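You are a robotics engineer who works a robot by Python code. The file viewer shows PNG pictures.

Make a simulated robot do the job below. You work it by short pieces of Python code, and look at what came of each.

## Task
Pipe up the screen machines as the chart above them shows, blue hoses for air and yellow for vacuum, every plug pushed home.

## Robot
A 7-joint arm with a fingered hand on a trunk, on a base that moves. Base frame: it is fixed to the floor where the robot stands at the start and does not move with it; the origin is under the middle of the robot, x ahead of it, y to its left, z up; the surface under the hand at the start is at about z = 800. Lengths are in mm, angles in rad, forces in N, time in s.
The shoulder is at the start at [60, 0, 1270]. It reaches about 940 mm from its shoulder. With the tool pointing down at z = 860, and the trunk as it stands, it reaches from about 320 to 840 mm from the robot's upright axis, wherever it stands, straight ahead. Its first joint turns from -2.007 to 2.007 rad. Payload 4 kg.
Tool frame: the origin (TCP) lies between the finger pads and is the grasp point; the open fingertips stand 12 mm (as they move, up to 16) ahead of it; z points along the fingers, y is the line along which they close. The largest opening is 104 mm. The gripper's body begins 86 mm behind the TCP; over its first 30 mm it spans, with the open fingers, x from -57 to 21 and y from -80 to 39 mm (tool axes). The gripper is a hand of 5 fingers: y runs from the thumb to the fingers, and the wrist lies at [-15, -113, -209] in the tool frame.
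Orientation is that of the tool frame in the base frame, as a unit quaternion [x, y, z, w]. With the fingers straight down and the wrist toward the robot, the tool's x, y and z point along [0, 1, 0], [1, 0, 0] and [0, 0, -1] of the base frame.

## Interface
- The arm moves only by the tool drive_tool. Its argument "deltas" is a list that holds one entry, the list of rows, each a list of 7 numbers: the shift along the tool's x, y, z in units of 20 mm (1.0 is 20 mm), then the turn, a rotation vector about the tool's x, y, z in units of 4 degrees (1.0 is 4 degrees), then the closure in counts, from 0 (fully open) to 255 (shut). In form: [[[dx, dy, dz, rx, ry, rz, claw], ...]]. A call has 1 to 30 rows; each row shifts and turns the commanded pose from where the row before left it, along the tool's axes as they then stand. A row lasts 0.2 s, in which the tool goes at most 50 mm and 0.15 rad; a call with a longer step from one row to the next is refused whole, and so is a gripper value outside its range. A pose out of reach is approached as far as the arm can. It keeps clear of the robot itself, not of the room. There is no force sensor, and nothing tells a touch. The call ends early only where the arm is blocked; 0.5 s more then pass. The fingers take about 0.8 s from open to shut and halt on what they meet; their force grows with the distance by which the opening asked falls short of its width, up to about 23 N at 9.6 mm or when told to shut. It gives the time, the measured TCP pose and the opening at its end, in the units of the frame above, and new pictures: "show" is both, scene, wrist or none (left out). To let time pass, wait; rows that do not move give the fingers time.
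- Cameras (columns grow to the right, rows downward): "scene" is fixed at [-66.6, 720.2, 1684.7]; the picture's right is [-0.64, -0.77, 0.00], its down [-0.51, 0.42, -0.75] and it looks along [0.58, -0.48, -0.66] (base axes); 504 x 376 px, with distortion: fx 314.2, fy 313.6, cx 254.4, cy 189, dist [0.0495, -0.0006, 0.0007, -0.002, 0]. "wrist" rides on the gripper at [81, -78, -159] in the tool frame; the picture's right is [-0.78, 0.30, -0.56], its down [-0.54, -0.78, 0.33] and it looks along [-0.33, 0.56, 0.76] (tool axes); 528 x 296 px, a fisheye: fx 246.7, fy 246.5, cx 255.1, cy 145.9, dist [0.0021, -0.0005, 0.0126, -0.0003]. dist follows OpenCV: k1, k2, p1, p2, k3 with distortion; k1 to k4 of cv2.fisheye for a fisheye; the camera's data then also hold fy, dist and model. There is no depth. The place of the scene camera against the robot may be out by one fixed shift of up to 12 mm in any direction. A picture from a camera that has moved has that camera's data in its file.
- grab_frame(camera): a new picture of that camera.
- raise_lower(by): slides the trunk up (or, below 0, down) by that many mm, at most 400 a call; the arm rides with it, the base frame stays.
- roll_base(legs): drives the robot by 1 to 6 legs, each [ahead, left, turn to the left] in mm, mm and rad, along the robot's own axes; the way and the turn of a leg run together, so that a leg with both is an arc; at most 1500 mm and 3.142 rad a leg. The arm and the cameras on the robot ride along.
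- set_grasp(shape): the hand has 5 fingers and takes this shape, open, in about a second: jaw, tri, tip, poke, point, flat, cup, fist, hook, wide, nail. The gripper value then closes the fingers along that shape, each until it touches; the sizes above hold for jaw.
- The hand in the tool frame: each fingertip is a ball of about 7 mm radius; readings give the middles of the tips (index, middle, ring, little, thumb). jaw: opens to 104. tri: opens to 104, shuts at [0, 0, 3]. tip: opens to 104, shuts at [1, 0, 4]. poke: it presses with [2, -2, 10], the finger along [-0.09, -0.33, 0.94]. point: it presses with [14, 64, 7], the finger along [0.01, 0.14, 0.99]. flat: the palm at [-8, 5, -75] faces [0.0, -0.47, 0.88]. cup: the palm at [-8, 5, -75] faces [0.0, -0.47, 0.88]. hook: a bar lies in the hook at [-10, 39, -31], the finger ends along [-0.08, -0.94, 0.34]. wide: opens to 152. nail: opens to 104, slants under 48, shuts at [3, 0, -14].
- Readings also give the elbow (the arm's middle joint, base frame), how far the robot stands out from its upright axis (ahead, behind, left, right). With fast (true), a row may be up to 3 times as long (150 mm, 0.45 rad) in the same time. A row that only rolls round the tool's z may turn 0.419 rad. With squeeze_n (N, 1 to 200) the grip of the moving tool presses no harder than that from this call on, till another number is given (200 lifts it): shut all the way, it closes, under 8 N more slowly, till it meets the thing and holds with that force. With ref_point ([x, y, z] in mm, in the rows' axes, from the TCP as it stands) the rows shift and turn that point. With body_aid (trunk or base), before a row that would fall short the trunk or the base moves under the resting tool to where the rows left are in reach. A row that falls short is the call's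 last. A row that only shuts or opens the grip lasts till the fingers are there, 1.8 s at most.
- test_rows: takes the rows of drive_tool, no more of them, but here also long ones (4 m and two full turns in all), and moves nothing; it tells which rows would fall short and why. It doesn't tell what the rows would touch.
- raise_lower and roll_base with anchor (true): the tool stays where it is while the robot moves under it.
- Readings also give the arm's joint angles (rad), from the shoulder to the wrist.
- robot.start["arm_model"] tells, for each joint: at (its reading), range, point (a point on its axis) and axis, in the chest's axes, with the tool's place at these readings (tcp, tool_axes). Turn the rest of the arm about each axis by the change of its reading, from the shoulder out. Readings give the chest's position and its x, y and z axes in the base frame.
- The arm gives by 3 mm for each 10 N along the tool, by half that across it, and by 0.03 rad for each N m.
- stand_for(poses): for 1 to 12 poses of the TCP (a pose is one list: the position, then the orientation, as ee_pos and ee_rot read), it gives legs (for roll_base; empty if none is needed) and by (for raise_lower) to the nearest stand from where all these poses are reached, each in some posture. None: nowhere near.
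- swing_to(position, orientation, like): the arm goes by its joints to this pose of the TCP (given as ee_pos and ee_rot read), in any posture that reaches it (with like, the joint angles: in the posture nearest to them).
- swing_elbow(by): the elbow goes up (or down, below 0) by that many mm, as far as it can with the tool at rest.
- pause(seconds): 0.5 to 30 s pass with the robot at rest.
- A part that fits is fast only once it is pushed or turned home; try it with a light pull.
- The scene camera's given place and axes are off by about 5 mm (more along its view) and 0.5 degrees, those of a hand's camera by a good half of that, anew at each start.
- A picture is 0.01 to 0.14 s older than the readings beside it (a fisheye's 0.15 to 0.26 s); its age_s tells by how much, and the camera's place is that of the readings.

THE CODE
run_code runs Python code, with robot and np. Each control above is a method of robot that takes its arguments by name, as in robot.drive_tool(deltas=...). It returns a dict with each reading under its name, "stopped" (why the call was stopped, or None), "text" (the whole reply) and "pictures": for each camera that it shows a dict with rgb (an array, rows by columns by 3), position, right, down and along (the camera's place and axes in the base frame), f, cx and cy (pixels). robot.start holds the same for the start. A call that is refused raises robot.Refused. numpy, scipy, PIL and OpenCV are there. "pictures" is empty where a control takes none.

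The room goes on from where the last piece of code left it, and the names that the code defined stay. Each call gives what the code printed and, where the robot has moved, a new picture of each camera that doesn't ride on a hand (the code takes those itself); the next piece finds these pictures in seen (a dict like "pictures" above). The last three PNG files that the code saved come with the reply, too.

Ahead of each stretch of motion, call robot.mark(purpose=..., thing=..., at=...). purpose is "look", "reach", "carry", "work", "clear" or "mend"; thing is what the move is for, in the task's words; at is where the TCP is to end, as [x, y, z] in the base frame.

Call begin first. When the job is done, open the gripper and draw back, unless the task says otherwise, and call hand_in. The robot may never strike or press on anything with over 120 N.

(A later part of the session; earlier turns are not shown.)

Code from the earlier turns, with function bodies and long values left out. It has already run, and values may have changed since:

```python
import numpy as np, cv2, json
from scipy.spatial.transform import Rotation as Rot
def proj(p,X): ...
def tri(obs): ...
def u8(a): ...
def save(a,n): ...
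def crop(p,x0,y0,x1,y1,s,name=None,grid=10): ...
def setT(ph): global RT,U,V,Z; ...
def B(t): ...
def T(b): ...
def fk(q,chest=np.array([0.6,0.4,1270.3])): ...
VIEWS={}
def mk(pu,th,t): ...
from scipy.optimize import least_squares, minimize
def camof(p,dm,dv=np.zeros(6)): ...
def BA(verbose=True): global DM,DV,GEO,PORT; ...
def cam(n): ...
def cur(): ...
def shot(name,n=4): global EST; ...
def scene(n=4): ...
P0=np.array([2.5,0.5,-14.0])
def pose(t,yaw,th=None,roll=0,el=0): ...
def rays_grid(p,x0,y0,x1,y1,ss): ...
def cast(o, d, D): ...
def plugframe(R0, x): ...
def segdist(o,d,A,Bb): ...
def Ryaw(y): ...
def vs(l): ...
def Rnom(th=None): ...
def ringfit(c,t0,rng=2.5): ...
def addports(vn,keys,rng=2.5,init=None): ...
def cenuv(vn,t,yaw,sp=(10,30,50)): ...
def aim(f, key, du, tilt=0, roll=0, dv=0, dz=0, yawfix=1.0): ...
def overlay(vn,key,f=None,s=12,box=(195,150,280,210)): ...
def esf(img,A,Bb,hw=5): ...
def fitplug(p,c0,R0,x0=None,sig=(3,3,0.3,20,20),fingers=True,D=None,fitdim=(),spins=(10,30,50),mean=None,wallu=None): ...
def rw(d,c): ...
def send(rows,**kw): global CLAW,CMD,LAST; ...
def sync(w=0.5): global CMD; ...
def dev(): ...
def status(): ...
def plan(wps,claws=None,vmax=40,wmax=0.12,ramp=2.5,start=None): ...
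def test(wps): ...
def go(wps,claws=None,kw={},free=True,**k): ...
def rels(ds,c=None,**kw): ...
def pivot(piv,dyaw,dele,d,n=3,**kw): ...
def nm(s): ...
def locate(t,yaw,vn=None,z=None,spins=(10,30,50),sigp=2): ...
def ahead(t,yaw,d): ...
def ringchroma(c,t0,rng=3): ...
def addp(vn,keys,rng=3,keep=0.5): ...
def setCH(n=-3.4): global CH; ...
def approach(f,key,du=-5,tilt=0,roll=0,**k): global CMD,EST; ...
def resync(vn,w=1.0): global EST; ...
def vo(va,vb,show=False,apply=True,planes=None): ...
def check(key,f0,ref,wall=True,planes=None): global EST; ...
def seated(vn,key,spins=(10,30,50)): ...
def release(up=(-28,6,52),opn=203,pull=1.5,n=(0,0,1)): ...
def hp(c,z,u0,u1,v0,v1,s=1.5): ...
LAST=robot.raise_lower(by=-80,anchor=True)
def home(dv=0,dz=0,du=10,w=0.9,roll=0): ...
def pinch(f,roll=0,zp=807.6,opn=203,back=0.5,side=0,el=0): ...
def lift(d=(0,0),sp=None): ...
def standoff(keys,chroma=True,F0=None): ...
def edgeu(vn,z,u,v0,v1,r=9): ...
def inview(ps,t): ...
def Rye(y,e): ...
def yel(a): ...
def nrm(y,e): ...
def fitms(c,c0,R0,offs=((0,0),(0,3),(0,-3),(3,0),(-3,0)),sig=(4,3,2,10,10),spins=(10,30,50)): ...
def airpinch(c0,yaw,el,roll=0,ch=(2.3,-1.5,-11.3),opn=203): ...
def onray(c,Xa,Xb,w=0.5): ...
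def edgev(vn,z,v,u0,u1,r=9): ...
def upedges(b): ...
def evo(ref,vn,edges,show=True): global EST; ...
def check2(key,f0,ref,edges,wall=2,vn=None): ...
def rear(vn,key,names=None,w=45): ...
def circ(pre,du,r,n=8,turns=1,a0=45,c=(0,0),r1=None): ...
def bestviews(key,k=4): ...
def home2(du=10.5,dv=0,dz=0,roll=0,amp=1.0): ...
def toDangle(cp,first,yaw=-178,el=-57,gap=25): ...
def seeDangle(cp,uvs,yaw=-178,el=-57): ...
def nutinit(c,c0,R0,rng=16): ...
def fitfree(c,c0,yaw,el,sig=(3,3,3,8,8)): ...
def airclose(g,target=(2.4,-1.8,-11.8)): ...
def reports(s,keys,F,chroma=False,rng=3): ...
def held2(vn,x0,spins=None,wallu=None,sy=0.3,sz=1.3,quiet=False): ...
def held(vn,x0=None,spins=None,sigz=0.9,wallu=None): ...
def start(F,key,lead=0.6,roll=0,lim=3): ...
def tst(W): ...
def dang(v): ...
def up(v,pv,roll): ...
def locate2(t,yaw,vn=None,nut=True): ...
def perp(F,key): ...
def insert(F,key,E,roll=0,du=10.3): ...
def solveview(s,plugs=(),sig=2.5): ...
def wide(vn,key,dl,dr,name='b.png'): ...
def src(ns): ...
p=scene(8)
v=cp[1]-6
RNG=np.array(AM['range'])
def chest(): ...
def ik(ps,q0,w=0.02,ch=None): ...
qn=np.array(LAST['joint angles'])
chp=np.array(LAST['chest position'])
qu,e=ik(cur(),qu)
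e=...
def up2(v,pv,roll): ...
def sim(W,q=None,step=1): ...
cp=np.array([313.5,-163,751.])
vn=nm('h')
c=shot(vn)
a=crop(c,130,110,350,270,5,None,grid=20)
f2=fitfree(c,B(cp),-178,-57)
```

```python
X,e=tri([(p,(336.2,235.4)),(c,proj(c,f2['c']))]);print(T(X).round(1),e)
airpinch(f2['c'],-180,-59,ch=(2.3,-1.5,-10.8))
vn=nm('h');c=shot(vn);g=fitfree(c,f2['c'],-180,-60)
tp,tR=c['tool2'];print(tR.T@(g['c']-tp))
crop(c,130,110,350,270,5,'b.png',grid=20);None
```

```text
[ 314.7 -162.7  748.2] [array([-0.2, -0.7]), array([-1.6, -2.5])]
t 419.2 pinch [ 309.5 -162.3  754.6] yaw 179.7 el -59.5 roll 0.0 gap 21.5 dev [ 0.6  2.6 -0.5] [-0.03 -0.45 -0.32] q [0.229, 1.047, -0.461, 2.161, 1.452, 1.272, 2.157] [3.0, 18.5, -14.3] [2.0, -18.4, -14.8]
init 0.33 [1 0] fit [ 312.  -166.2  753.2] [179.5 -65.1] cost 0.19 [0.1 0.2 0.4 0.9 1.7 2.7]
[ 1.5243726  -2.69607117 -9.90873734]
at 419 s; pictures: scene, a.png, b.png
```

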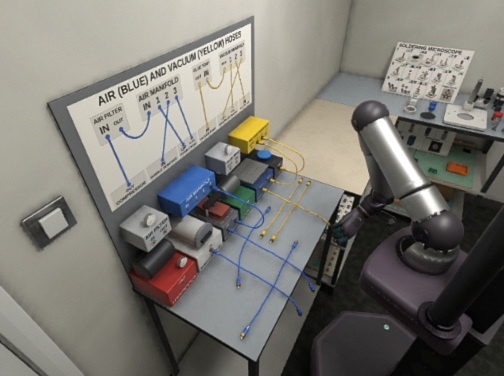

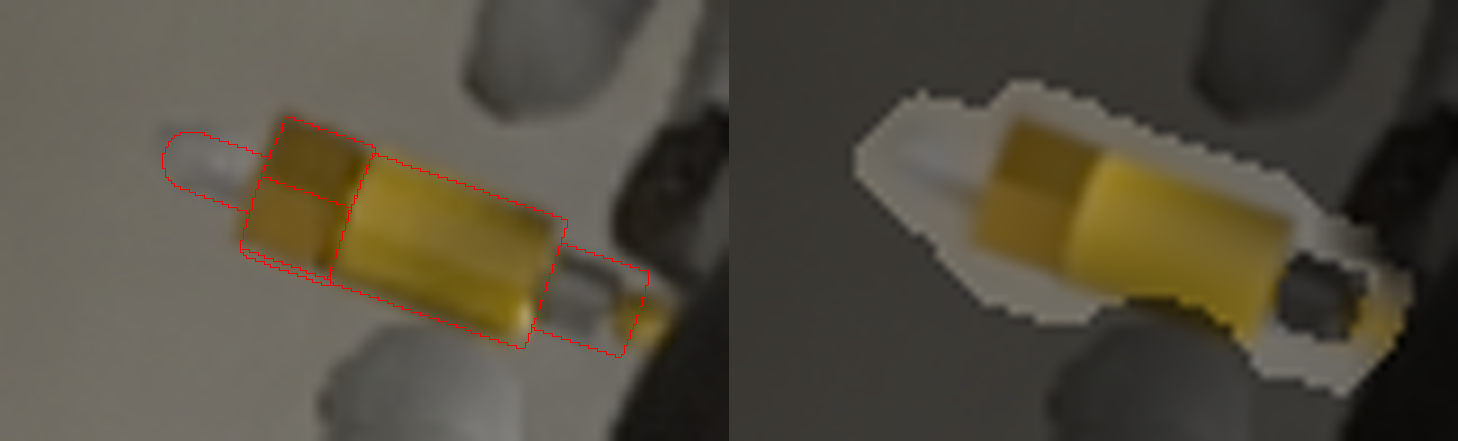

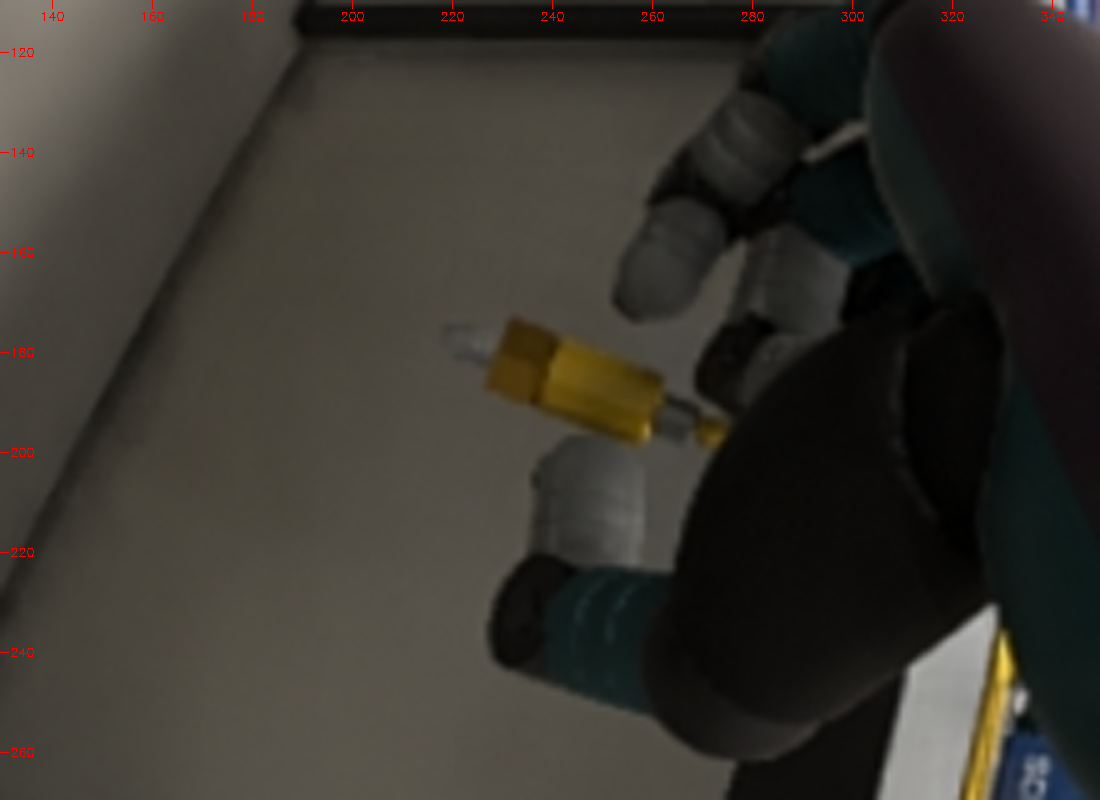

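```python
F=airclose(g)
```

```text
shift [ 1.8 -0.9 -1. ]
t 420.5 pinch [ 311.2 -165.2  755.3] yaw 179.7 el -59.5 roll 0.0 gap 16.0 dev [0.5 0.6 1.1] [-0.03 -0.45 -0.32] q [0.229, 1.051, -0.459, 2.154, 1.452, 1.272, 2.162] [2.9, 15.0, -12.9] [3.6, -15.7, -16.0]
t 421.8 pinch [ 311.2 -165.2  755.3] yaw 179.7 el -59.5 roll 0.0 gap 7.0 dev [0.5 0.6 1.1] [-0.03 -0.45 -0.32] q [0.229, 1.049, -0.459, 2.155, 1.452, 1.272, 2.162] [4.3, 8.5, -14.3] [3.8, -12.8, -15.2]
c93 x [ 0.4  0.8 -0.8  0.7 -4.6 92.3] ym 0.2 cost 0.17 tip [ 302.7 -169.7  729.1] centre [ 314.1 -169.4  752.5] yaw -178.7 el -63.9
at 422 s; pictures: scene, a.png
```

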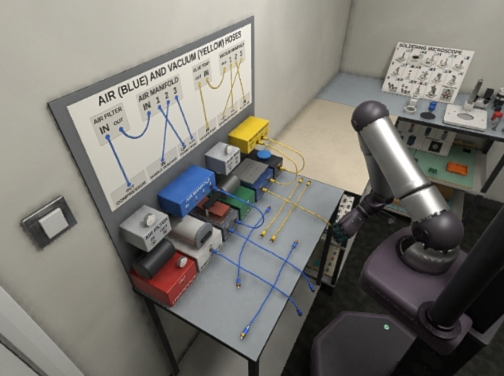

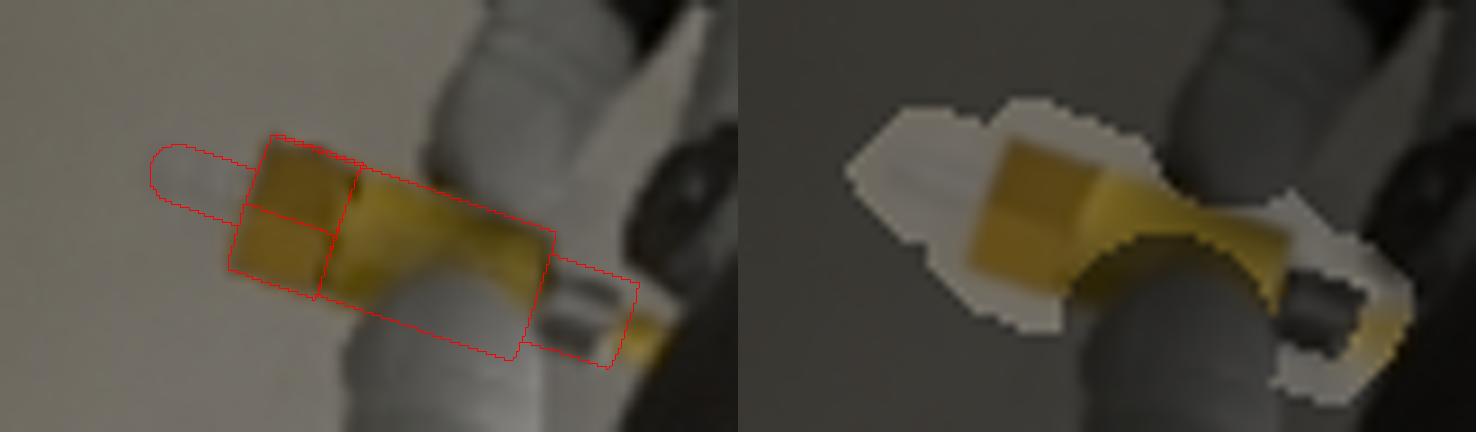

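```python
sync(1.0);mk('carry','yellow hose plug to VACUUM MANIFOLD 3',[689,-313,1013])
W=up2(-165,-313,25)[:7];print(tst(W))
go(W,[255]*len(W),kw=dict(squeeze_n=20),vmax=30,wmax=0.12,ramp=3)
s,F2=standoff(['V3','MAIN'],chroma=False,F0=F)
```

```text
ok
t 429.6 pinch [ 630.2 -314.  1015.9] yaw -0.9 el -3.1 roll 25.0 gap 4.2 dev [ 0.2  2.  -3.1] [0.01 0.12 0.14] q [-0.093, 0.733, -0.38, 1.178, 0.208, 0.93, 1.169] [4.6, 8.0, -13.3] [3.1, -13.1, -13.7]
s94 V3 0.22 [-1.8  1.2]; MAIN 0.32 [-0.8  1.7]
[-0.5 -0.8 -0.5] [('V3', [-0.3, -0.1]), ('MAIN', [0.2, 0.3])] [ 645.5  849.6  706.1 1013.9]
s94 x [ 2.4  0.3 -0.9  2.5  9.1 82.8] ym 0.5 cost 0.59 tip [ 658.7 -312.8 1015.1] centre [ 632.9 -311.6 1012.3] yaw -2.7 el 6.2
at 430 s; pictures: scene, b.png, a.png
```

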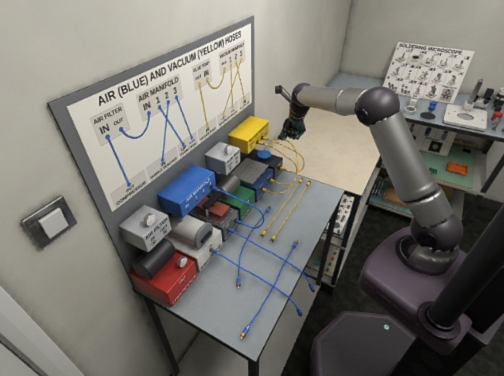

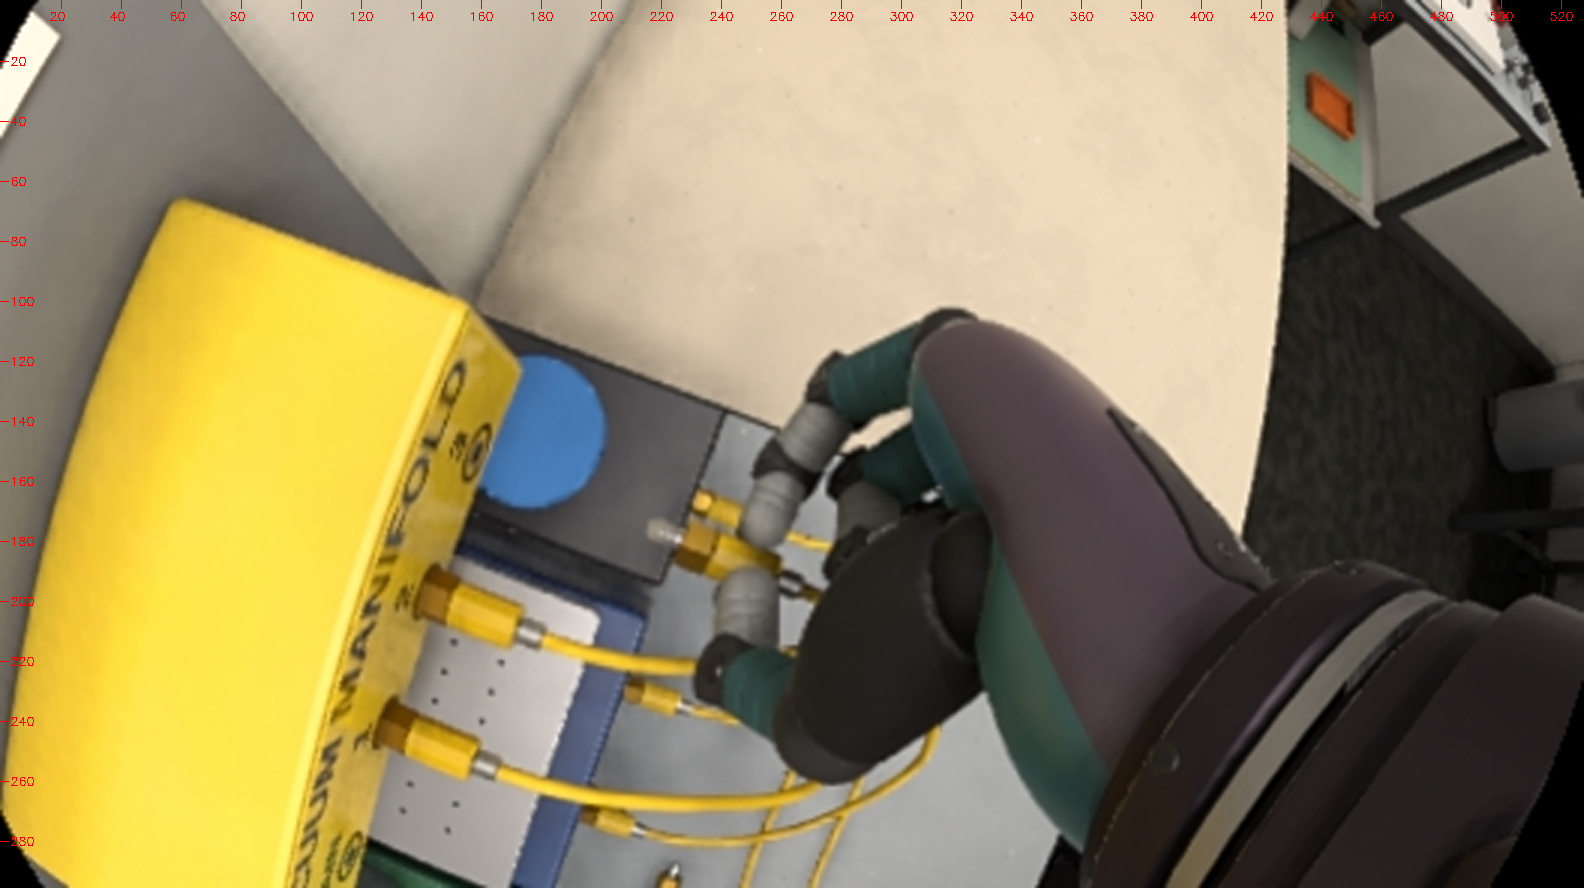

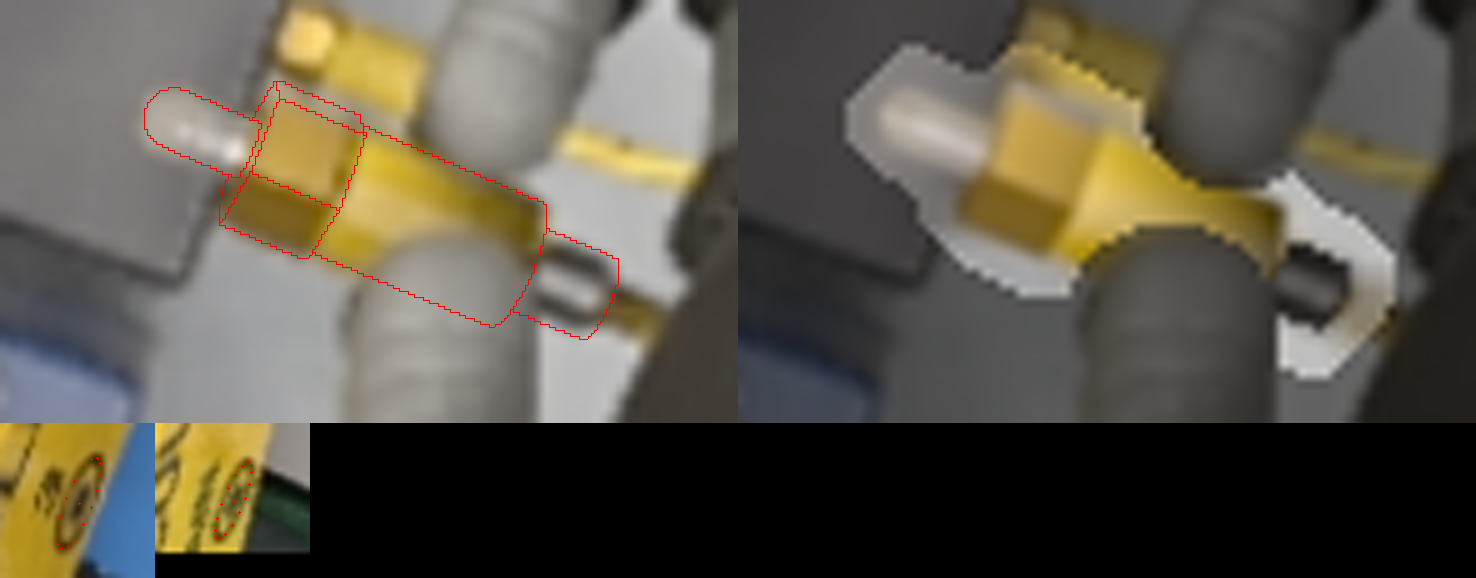

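```python
solveview(s,['V1','V2']);F2=held(s,F2['x']);resync(s)
approach(F2,'V3',du=-5.5,tilt=0,roll=25)
E=[('u',1057,706,-270,-230),('u',1057,706,-330,-285),('v',1057,-341,712,745),('u',1057,760,-330,-260)]
print(upedges('vac'))
F3=check2('V3',F2,s,upedges('vac')[1:2]+upedges('vac')[3:4]+[E[0]])
crop(cam(F3['vn']),0,0,528,296,3,'b.png',grid=20);None
```

```text
s94 V1 centre-port [-16.9   0.4   0.2] [ 0.1  0.4  0.2  1.4 -0.2 25.5] cost 0.45
s94 V2 centre-port [-16.6   0.4   0. ] [ 0.4  0.4  0.   2.1  0.4 29. ] cost 0.44
view shift [-0.6 -0.6 -0.4] [-0.    0.01 -0.07] res [ 1.1 -0.5 -0.6 -1.5 -0.7  1.  -0.1  1.2] sd [0.2 0.3 0.6]
s94 x [ 2.7  0.4 -0.7  3.3 10.7 82.6] ym 0.5 cost 0.59 tip [ 658.8 -312.6 1016.1] centre [ 633.1 -311.4 1012.5] yaw -2.6 el 7.9
t 430.9 pinch [ 672.9 -315.6 1018.9] yaw 1.8 el -11.3 roll 24.3 gap 4.2 dev [1.4 2.5 1.9] [0.   0.21 0.32] q [-0.072, 0.939, -0.38, 0.778, 0.168, 1.236, 1.189] [4.6, 8.0, -13.3] [3.1, -13.1, -13.7]
[('u', 1057, 706, -235.5, -180.5), ('u', 1057, 706, -326, -281), ('v', 1057, -165.5, 712, 745), ('v', 1057, -341, 712, 745), ('v', 997, -165.5, 712, 745)]
evo [0.5 0.4 0. ] res [ 2.6  0.  -2.2]
k95 x [ 2.5  0.3 -0.6  3.7 11.8 83.1] ym 0.5 cost 0.29 tip [ 701.9 -311.5 1015.8] centre [ 675.9 -311.5 1015.3] yaw 0.1 el 1.1
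   tip-port [-4.2  1.8  1.9] centre-port [-30.2   1.7   1.4] dev [1.1 1.  0.7]
at 431 s; pictures: scene, a.png, b.png
```

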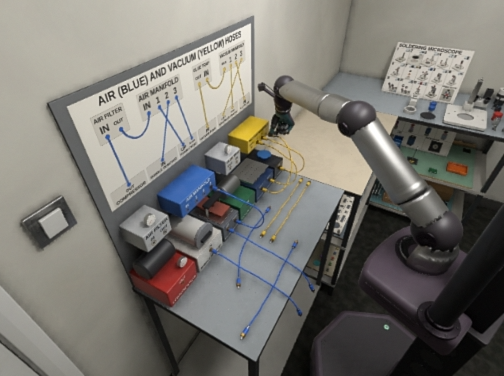

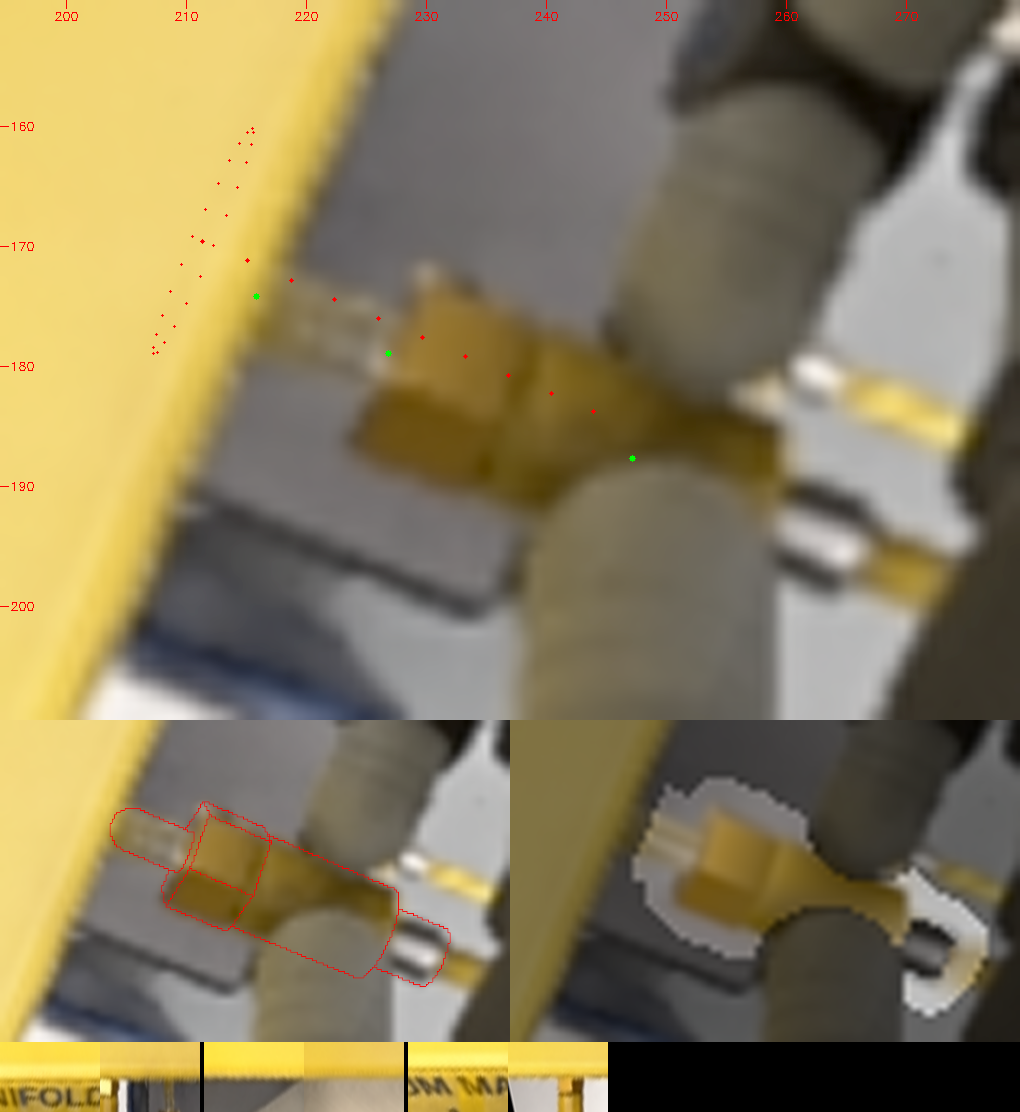

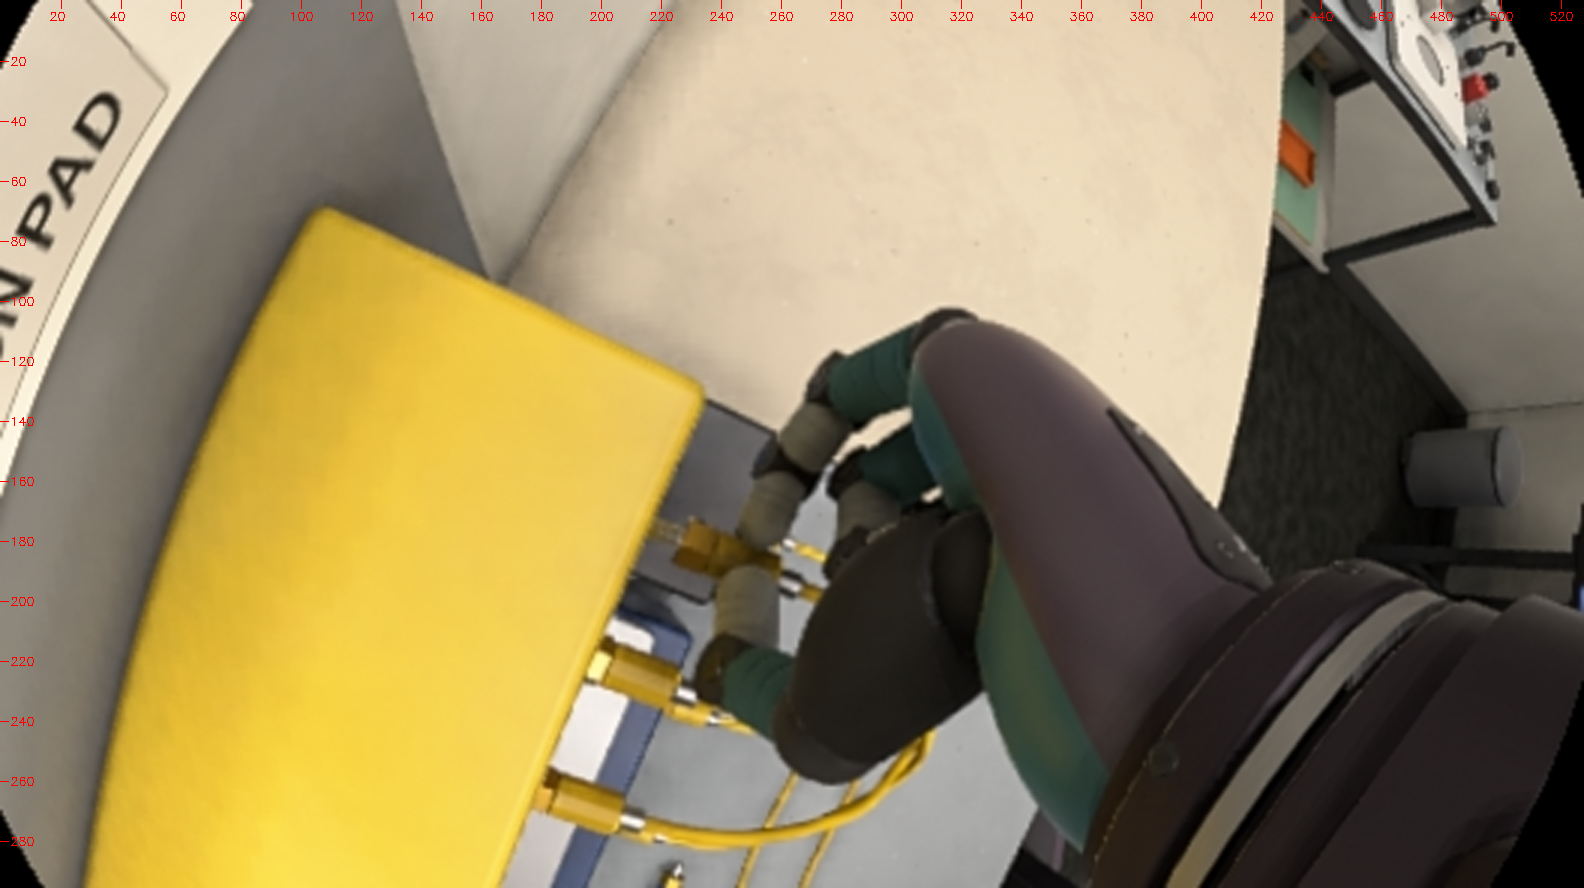

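```python
k=F3['vn']
def plugview(k,keys,ref=None,sig=(1.5,1.5,1.2)):
    # shift the view so that seated plugs appear where they do in the ref view
    c=cam(k);obs=[]
    for key in keys:
        g=seated(k,key);X=PORT[key]-17.0*U
        if ref:
            gr=seated(ref,key);X=B([T(gr['c'])[0],T(gr['c'])[1],T(gr['c'])[2]])
        obs.append((X,proj(c,g['c'])))
    d0=DV.get(k,np.zeros(6)).copy()
    o=least_squares(lambda d:np.r_[np.concatenate([(proj(camof(VIEWS[k],DM,d0+np.r_[B(d),0,0,0]),X)-uv)/0.3 for X,uv in obs]),d/np.array(sig)],np.zeros(3))
    print('shift',o.x.round(1),'res',o.fun[:-3].round(1),'sd',np.sqrt(np.diag(np.linalg.inv(o.jac.T@o.jac))).round(1));return o.x
d=plugview(k,['V1','V2'],s)
print(T(cam(k)['position']),T(cam(s)['position']))
wide(k,'V3',90,15)
```

```text
k95 V1 centre-port [-17.6   0.2   0.1] [-0.6  0.2  0.1  0.8 -0.  26. ] cost 0.75
s94 V1 centre-port [-17.4  -0.5   0.1] [-0.4 -0.5  0.1  1.2 -0.1 25.2] cost 0.46
k95 V2 centre-port [-17.   -0.    0.3] [ 0.  -0.   0.3  1.5 -0.8 28.4] cost 0.73
s94 V2 centre-port [-17.2  -0.3  -0.1] [-0.2 -0.3 -0.1  1.8  0.5 29. ] cost 0.44
shift [-0.1 -0.3 -0.6] res [-0.5 -0.7  0.5  0.6] sd [0.2 0.3 1. ]
[ 723.0017976  -313.11181932 1196.80308346] [ 654.09523158 -315.44202197 1198.88676118]
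at 431 s; pictures: b.png
```

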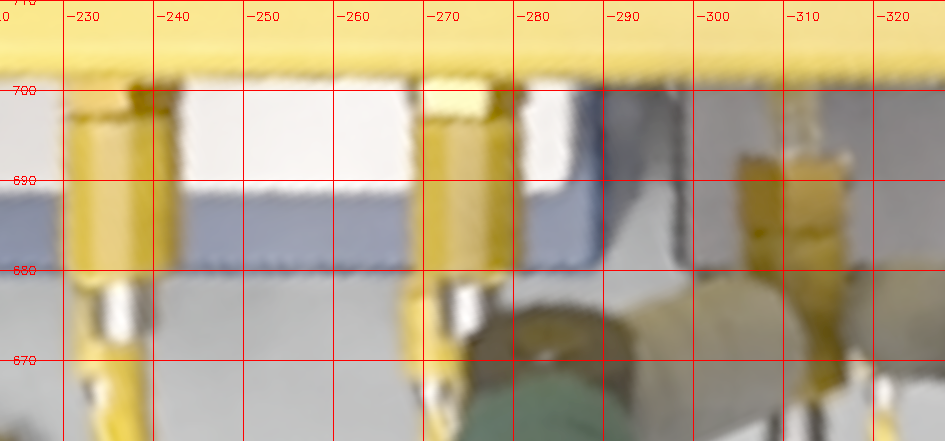

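```python
DV[k][:3]+=B(d*0.7);EST=(LAST,cam(k)['tool2'])
F3=held(k,F3['x'],wallu=699);F3['vn']=k;F3['e']=T(F3['tip']-PORT['V3']);print(F3['e'])
mk('work','yellow hose plug into VACUUM MANIFOLD 3',[689,-313,1013])
EV=[('u',1057,706,-326,-281),('v',1057,-341,712,745),('u',1057,706,-270,-230)]
start(F3,'V3',roll=25)
G=check2('V3',F3,k,EV);print(perp(G,'V3'));plugview(G['vn'],['V1','V2'],k);wide(G['vn'],'V3',90,15)
```

```text
k95 x [ 2.6  0.4 -0.4  3.8 11.9 83. ] ym 0.5 cost 0.28 tip [ 701.9 -311.7 1015.7] centre [ 675.9 -311.7 1015.1] yaw 0.1 el 1.2
[-4.16651253  1.53175341  1.75389271]
corr -1.5 -1.6
t 432.3 pinch [ 679.8 -320.2 1016.3] yaw 1.6 el -11.2 roll 24.5 gap 4.5 dev [-1.8 -1.9  0.2] [ 0.11  0.06 -0.02] q [-0.059, 0.979, -0.379, 0.709, 0.171, 1.267, 1.197] [4.6, 8.0, -13.3] [1.9, -11.8, -15.5]
evo [ 0.7  0.4 -0. ] res [ 0.2  0.  -0.2]
k96 x [-0.7 -0.3  0.   4.9  4.6 83.4] ym -0.1 cost 0.42 tip [ 705.9 -314.7 1011.4] centre [ 680.1 -316.5 1013.7] yaw 3.9 el -5.0
   tip-port [-0.1 -1.5 -2.5] centre-port [-26.   -3.3  -0.3] dev [-1.3 -2.1 -0.6]
(-3.31330727033673, -1.585218661588324, array([0.99970771, 0.02417636]))
k96 V1 centre-port [-17.6  -0.8   0. ] [-0.6 -0.8  0.   0.7  0.1 23.6] cost 0.69
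k95 V1 centre-port [-17.6  -0.1  -0. ] [-0.6 -0.1 -0.   0.4  0.5 26.1] cost 0.76
k96 V2 centre-port [-16.9  -0.6   0. ] [ 0.1 -0.6  0.   0.2  0.4 25.4] cost 0.79
k95 V2 centre-port [-17.   -0.3   0.3] [ 0.  -0.3  0.3  1.4 -0.9 28.5] cost 0.72
shift [0.1 0.3 0.5] res [-0.6  0.2  0.6 -0.2] sd [0.3 0.3 0.9]
at 432 s; pictures: scene, a.png, b.png
```

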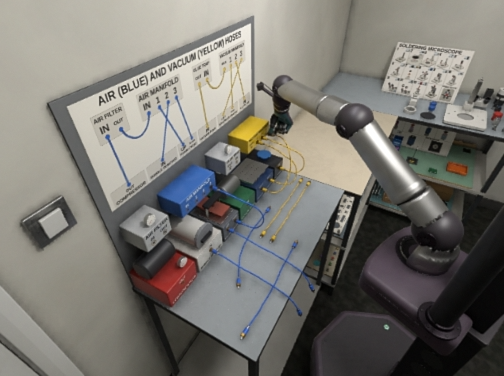

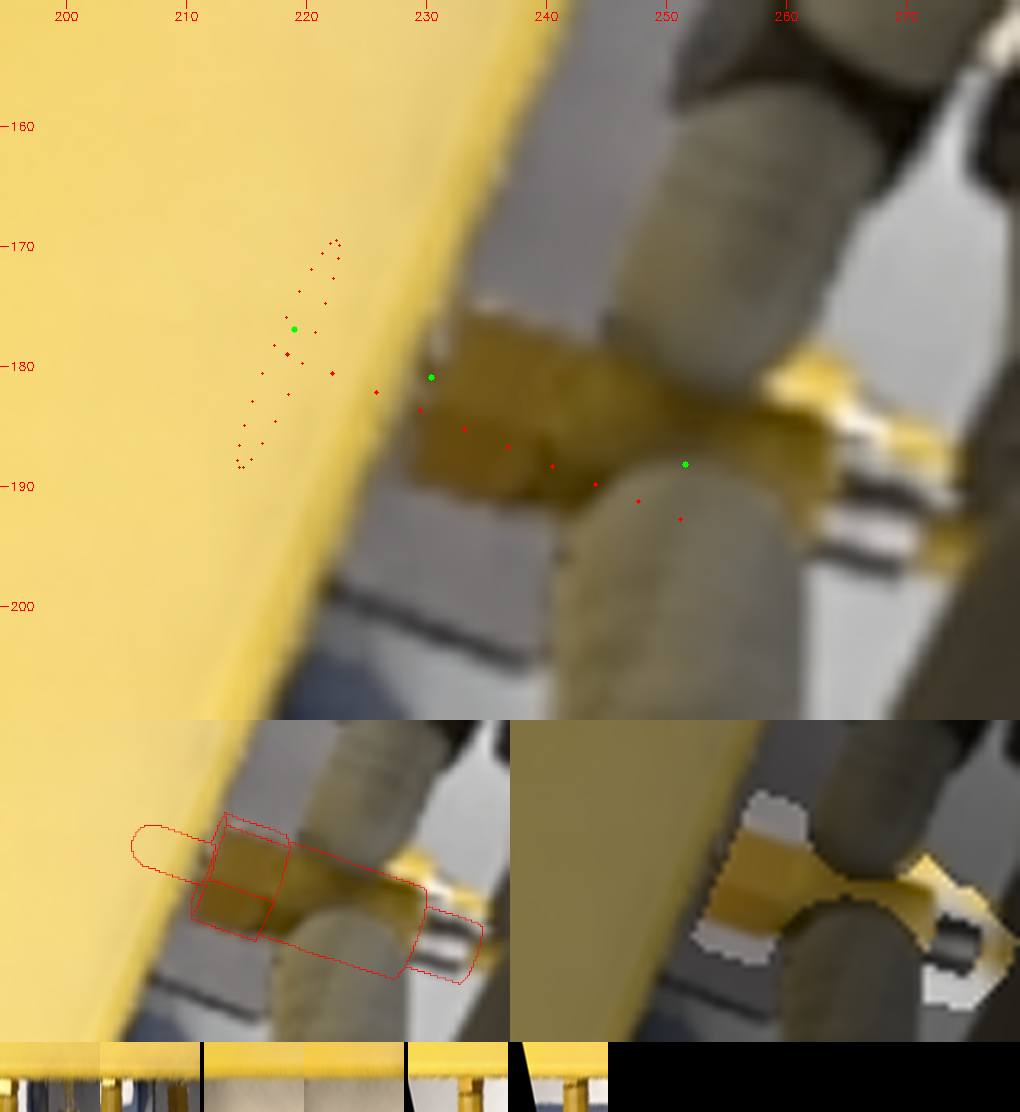

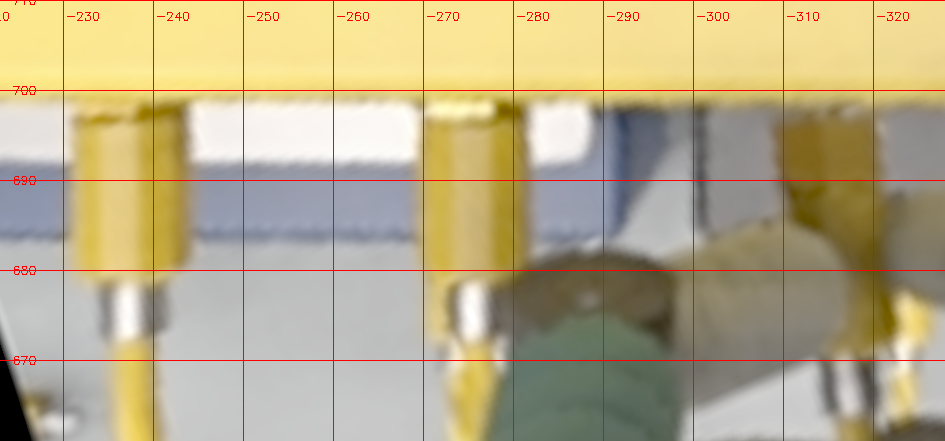

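```python
rels([[-3,0.8,0.3],[-1,1.0,0.2],[1.5,0.4,0],[1.5,0,0],[0,0,0]])
G=check2('V3',F3,k,EV);print(perp(G,'V3'));plugview(G['vn'],['V1','V2'],k);wide(G['vn'],'V3',90,15)
```

```text
t 433.7 pinch [ 681.4 -317.5 1017.7] yaw 1.7 el -11.1 roll 24.6 gap 4.2 dev [ 0.8 -1.4  1.1] [0.21 0.01 0.1 ] q [-0.066, 0.97, -0.379, 0.723, 0.169, 1.262, 1.201] [4.6, 8.0, -13.3] [4.2, -12.0, -14.9]
evo [ 0.9  0.8 -0.1] res [-3.1  0.1  8.8]
k97 x [-0.3 -0.  -0.4  0.2  1.5 86.1] ym -0.0 cost 0.53 tip [ 707.6 -311.7 1010.2] centre [ 682.  -312.2 1014.6] yaw 1.2 el -9.7
   tip-port [ 1.6  1.5 -3.7] centre-port [-24.1   1.    0.6] dev [ 1.2 -0.4  0.2]
(0.9989271709771074, 1.5027062046832198, array([0.99999351, 0.0036018 ]))
k97 V1 centre-port [-16.2  -0.4   0.1] [ 0.8 -0.4  0.1  0.5  0.8 28.1] cost 0.68
k95 V1 centre-port [-17.6  -0.1  -0. ] [-0.6 -0.1 -0.   0.4  0.5 26.1] cost 0.76
k97 V2 centre-port [-16.9  -0.   -0.1] [ 0.1 -0.  -0.1 -1.5 -0.7 26.9] cost 0.77
k95 V2 centre-port [-17.   -0.3   0.3] [ 0.  -0.3  0.3  1.4 -0.9 28.5] cost 0.72
shift [-0.5 -0.3  0.7] res [ 2.2  1.6 -2.1 -1.5] sd [0.3 0.3 1. ]
at 434 s; pictures: scene, a.png, b.png
```

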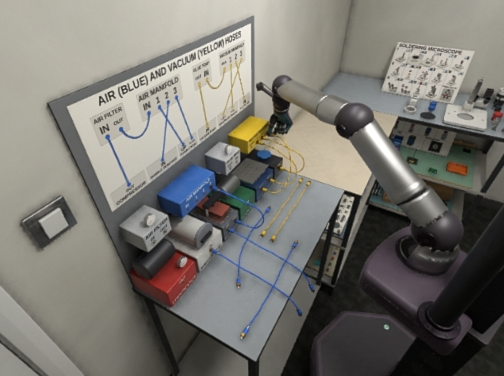

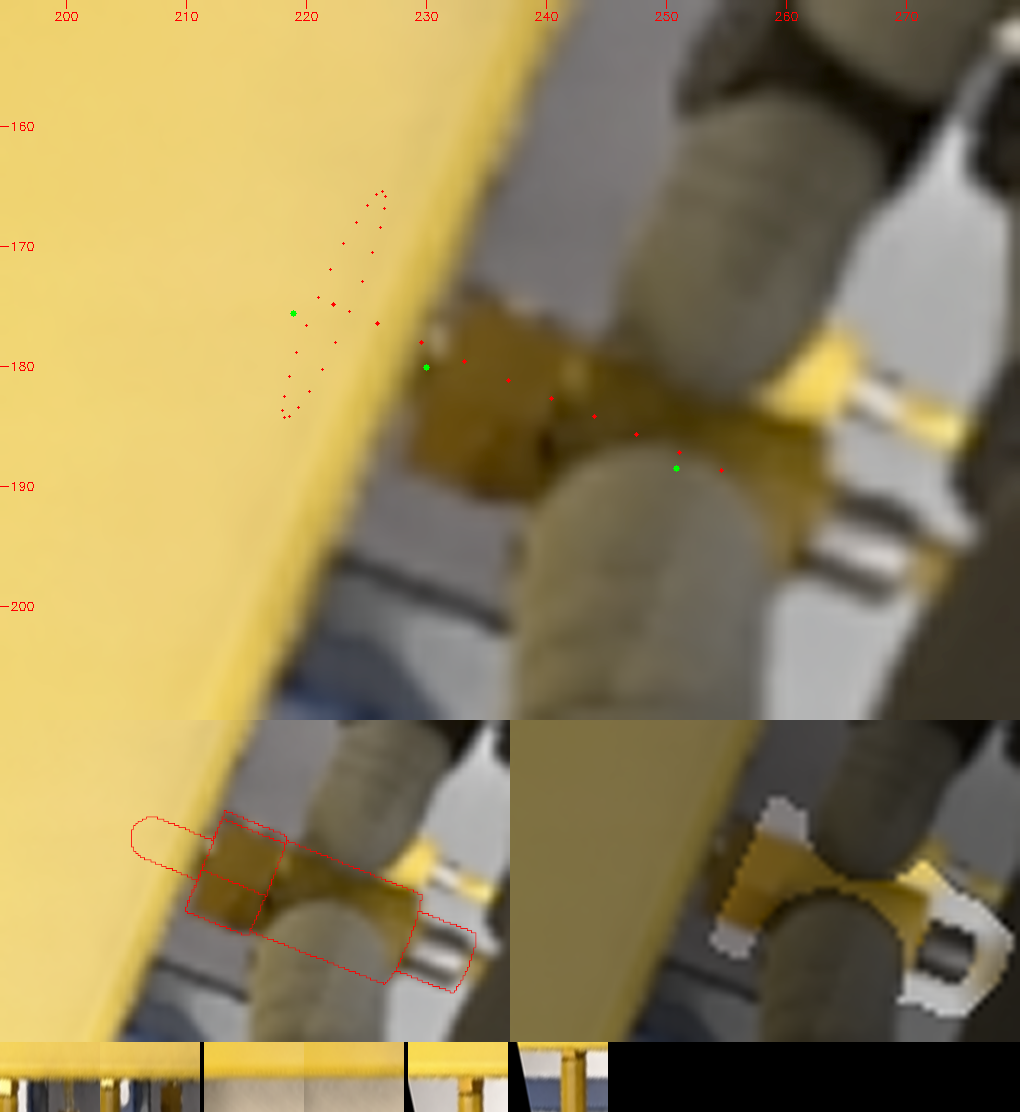

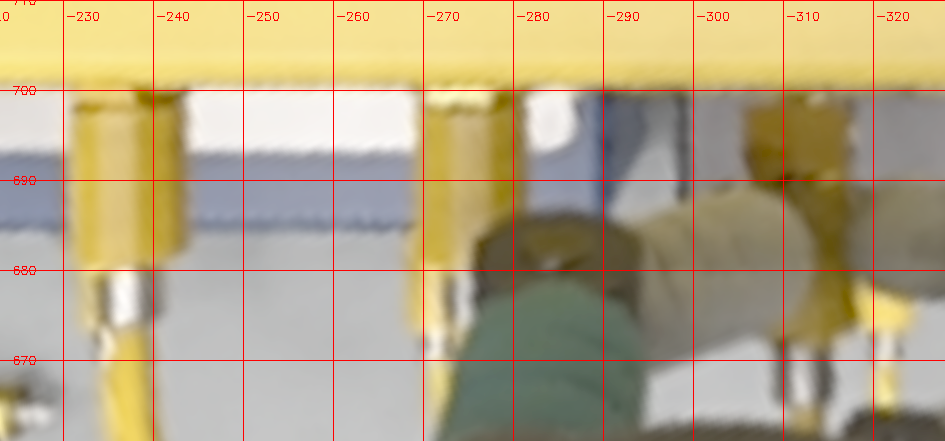

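```python
ims=[]
for n_ in ['k95','k96','k97']:
    a=crop(cam(n_),212,166,278,204,16,None,grid=10);ims.append(u8(255*(a/255.)**0.6))
save(vs(ims),'a.png')
ims=[]
for n_,wu in [('k95',701.5),('k96',698.5),('k97',700.3)]:
    for pitch in (0,12):
        x=F3['x'].copy();x[4]=pitch;x[0]=2.5 if n_=='k95' else -0.4
        f=held2(n_,x,wallu=wu);print('    ',T(f['tip']-PORT['V3']).round(1),T(f['c']-PORT['V3']).round(1),np.round(yel(f['a']),1))
    ims.append(f['img'])
save(vs(ims),'b.png')
```

```text
k95 ym 0.5 x [ 2.4  0.3 -0.7  3.8 11.1 84. ] sd [0.1 0.2 0.4 0.6 0.9] cost 0.31
     [-4.4  1.7  1.1] [-30.4   1.5   0.9] [0.4 0.4]
k95 ym 0.5 x [ 2.7  0.6 -0.   3.9 12.4 82.7] sd [0.1 0.2 0.4 0.5 0.8] cost 0.31
     [-4.   1.5  2.4] [-30.    1.5   1.6] [-0.1  1.7]
k96 ym -0.1 x [-0.8 -0.4  0.   6.6  7.  83.4] sd [0.1 0.2 0.3 0.8 1.6] cost 0.48
     [-0.2 -1.4 -1.2] [-26.1  -3.4  -0.3] [ 4.5 -2. ]
k96 ym -0.1 x [-0.7 -0.3  0.3  6.6  6.9 83.9] sd [0.1 0.2 0.3 0.8 1.7] cost 0.45
     [-0.1 -1.4 -1. ] [-26.   -3.4  -0. ] [ 4.5 -2.1]
k97 ym -0.0 x [-0.7 -0.1 -0.4  0.7  0.7 89.3] sd [0.1 0.2 0.4 0.8 1.6] cost 0.49
     [ 1.1  1.8 -3.9] [-24.5   0.9   0.7] [  1.9 -10.2]
k97 ym -0.0 x [-0.4  0.1 -0.1  2.6  5.9 88.6] sd [0.1 0.2 0.4 0.9 1.8] cost 0.48
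     [ 1.8  1.6 -1.2] [-24.1   0.9   1. ] [ 1.5 -4.7]
at 434 s; pictures: a.png, b.png
```

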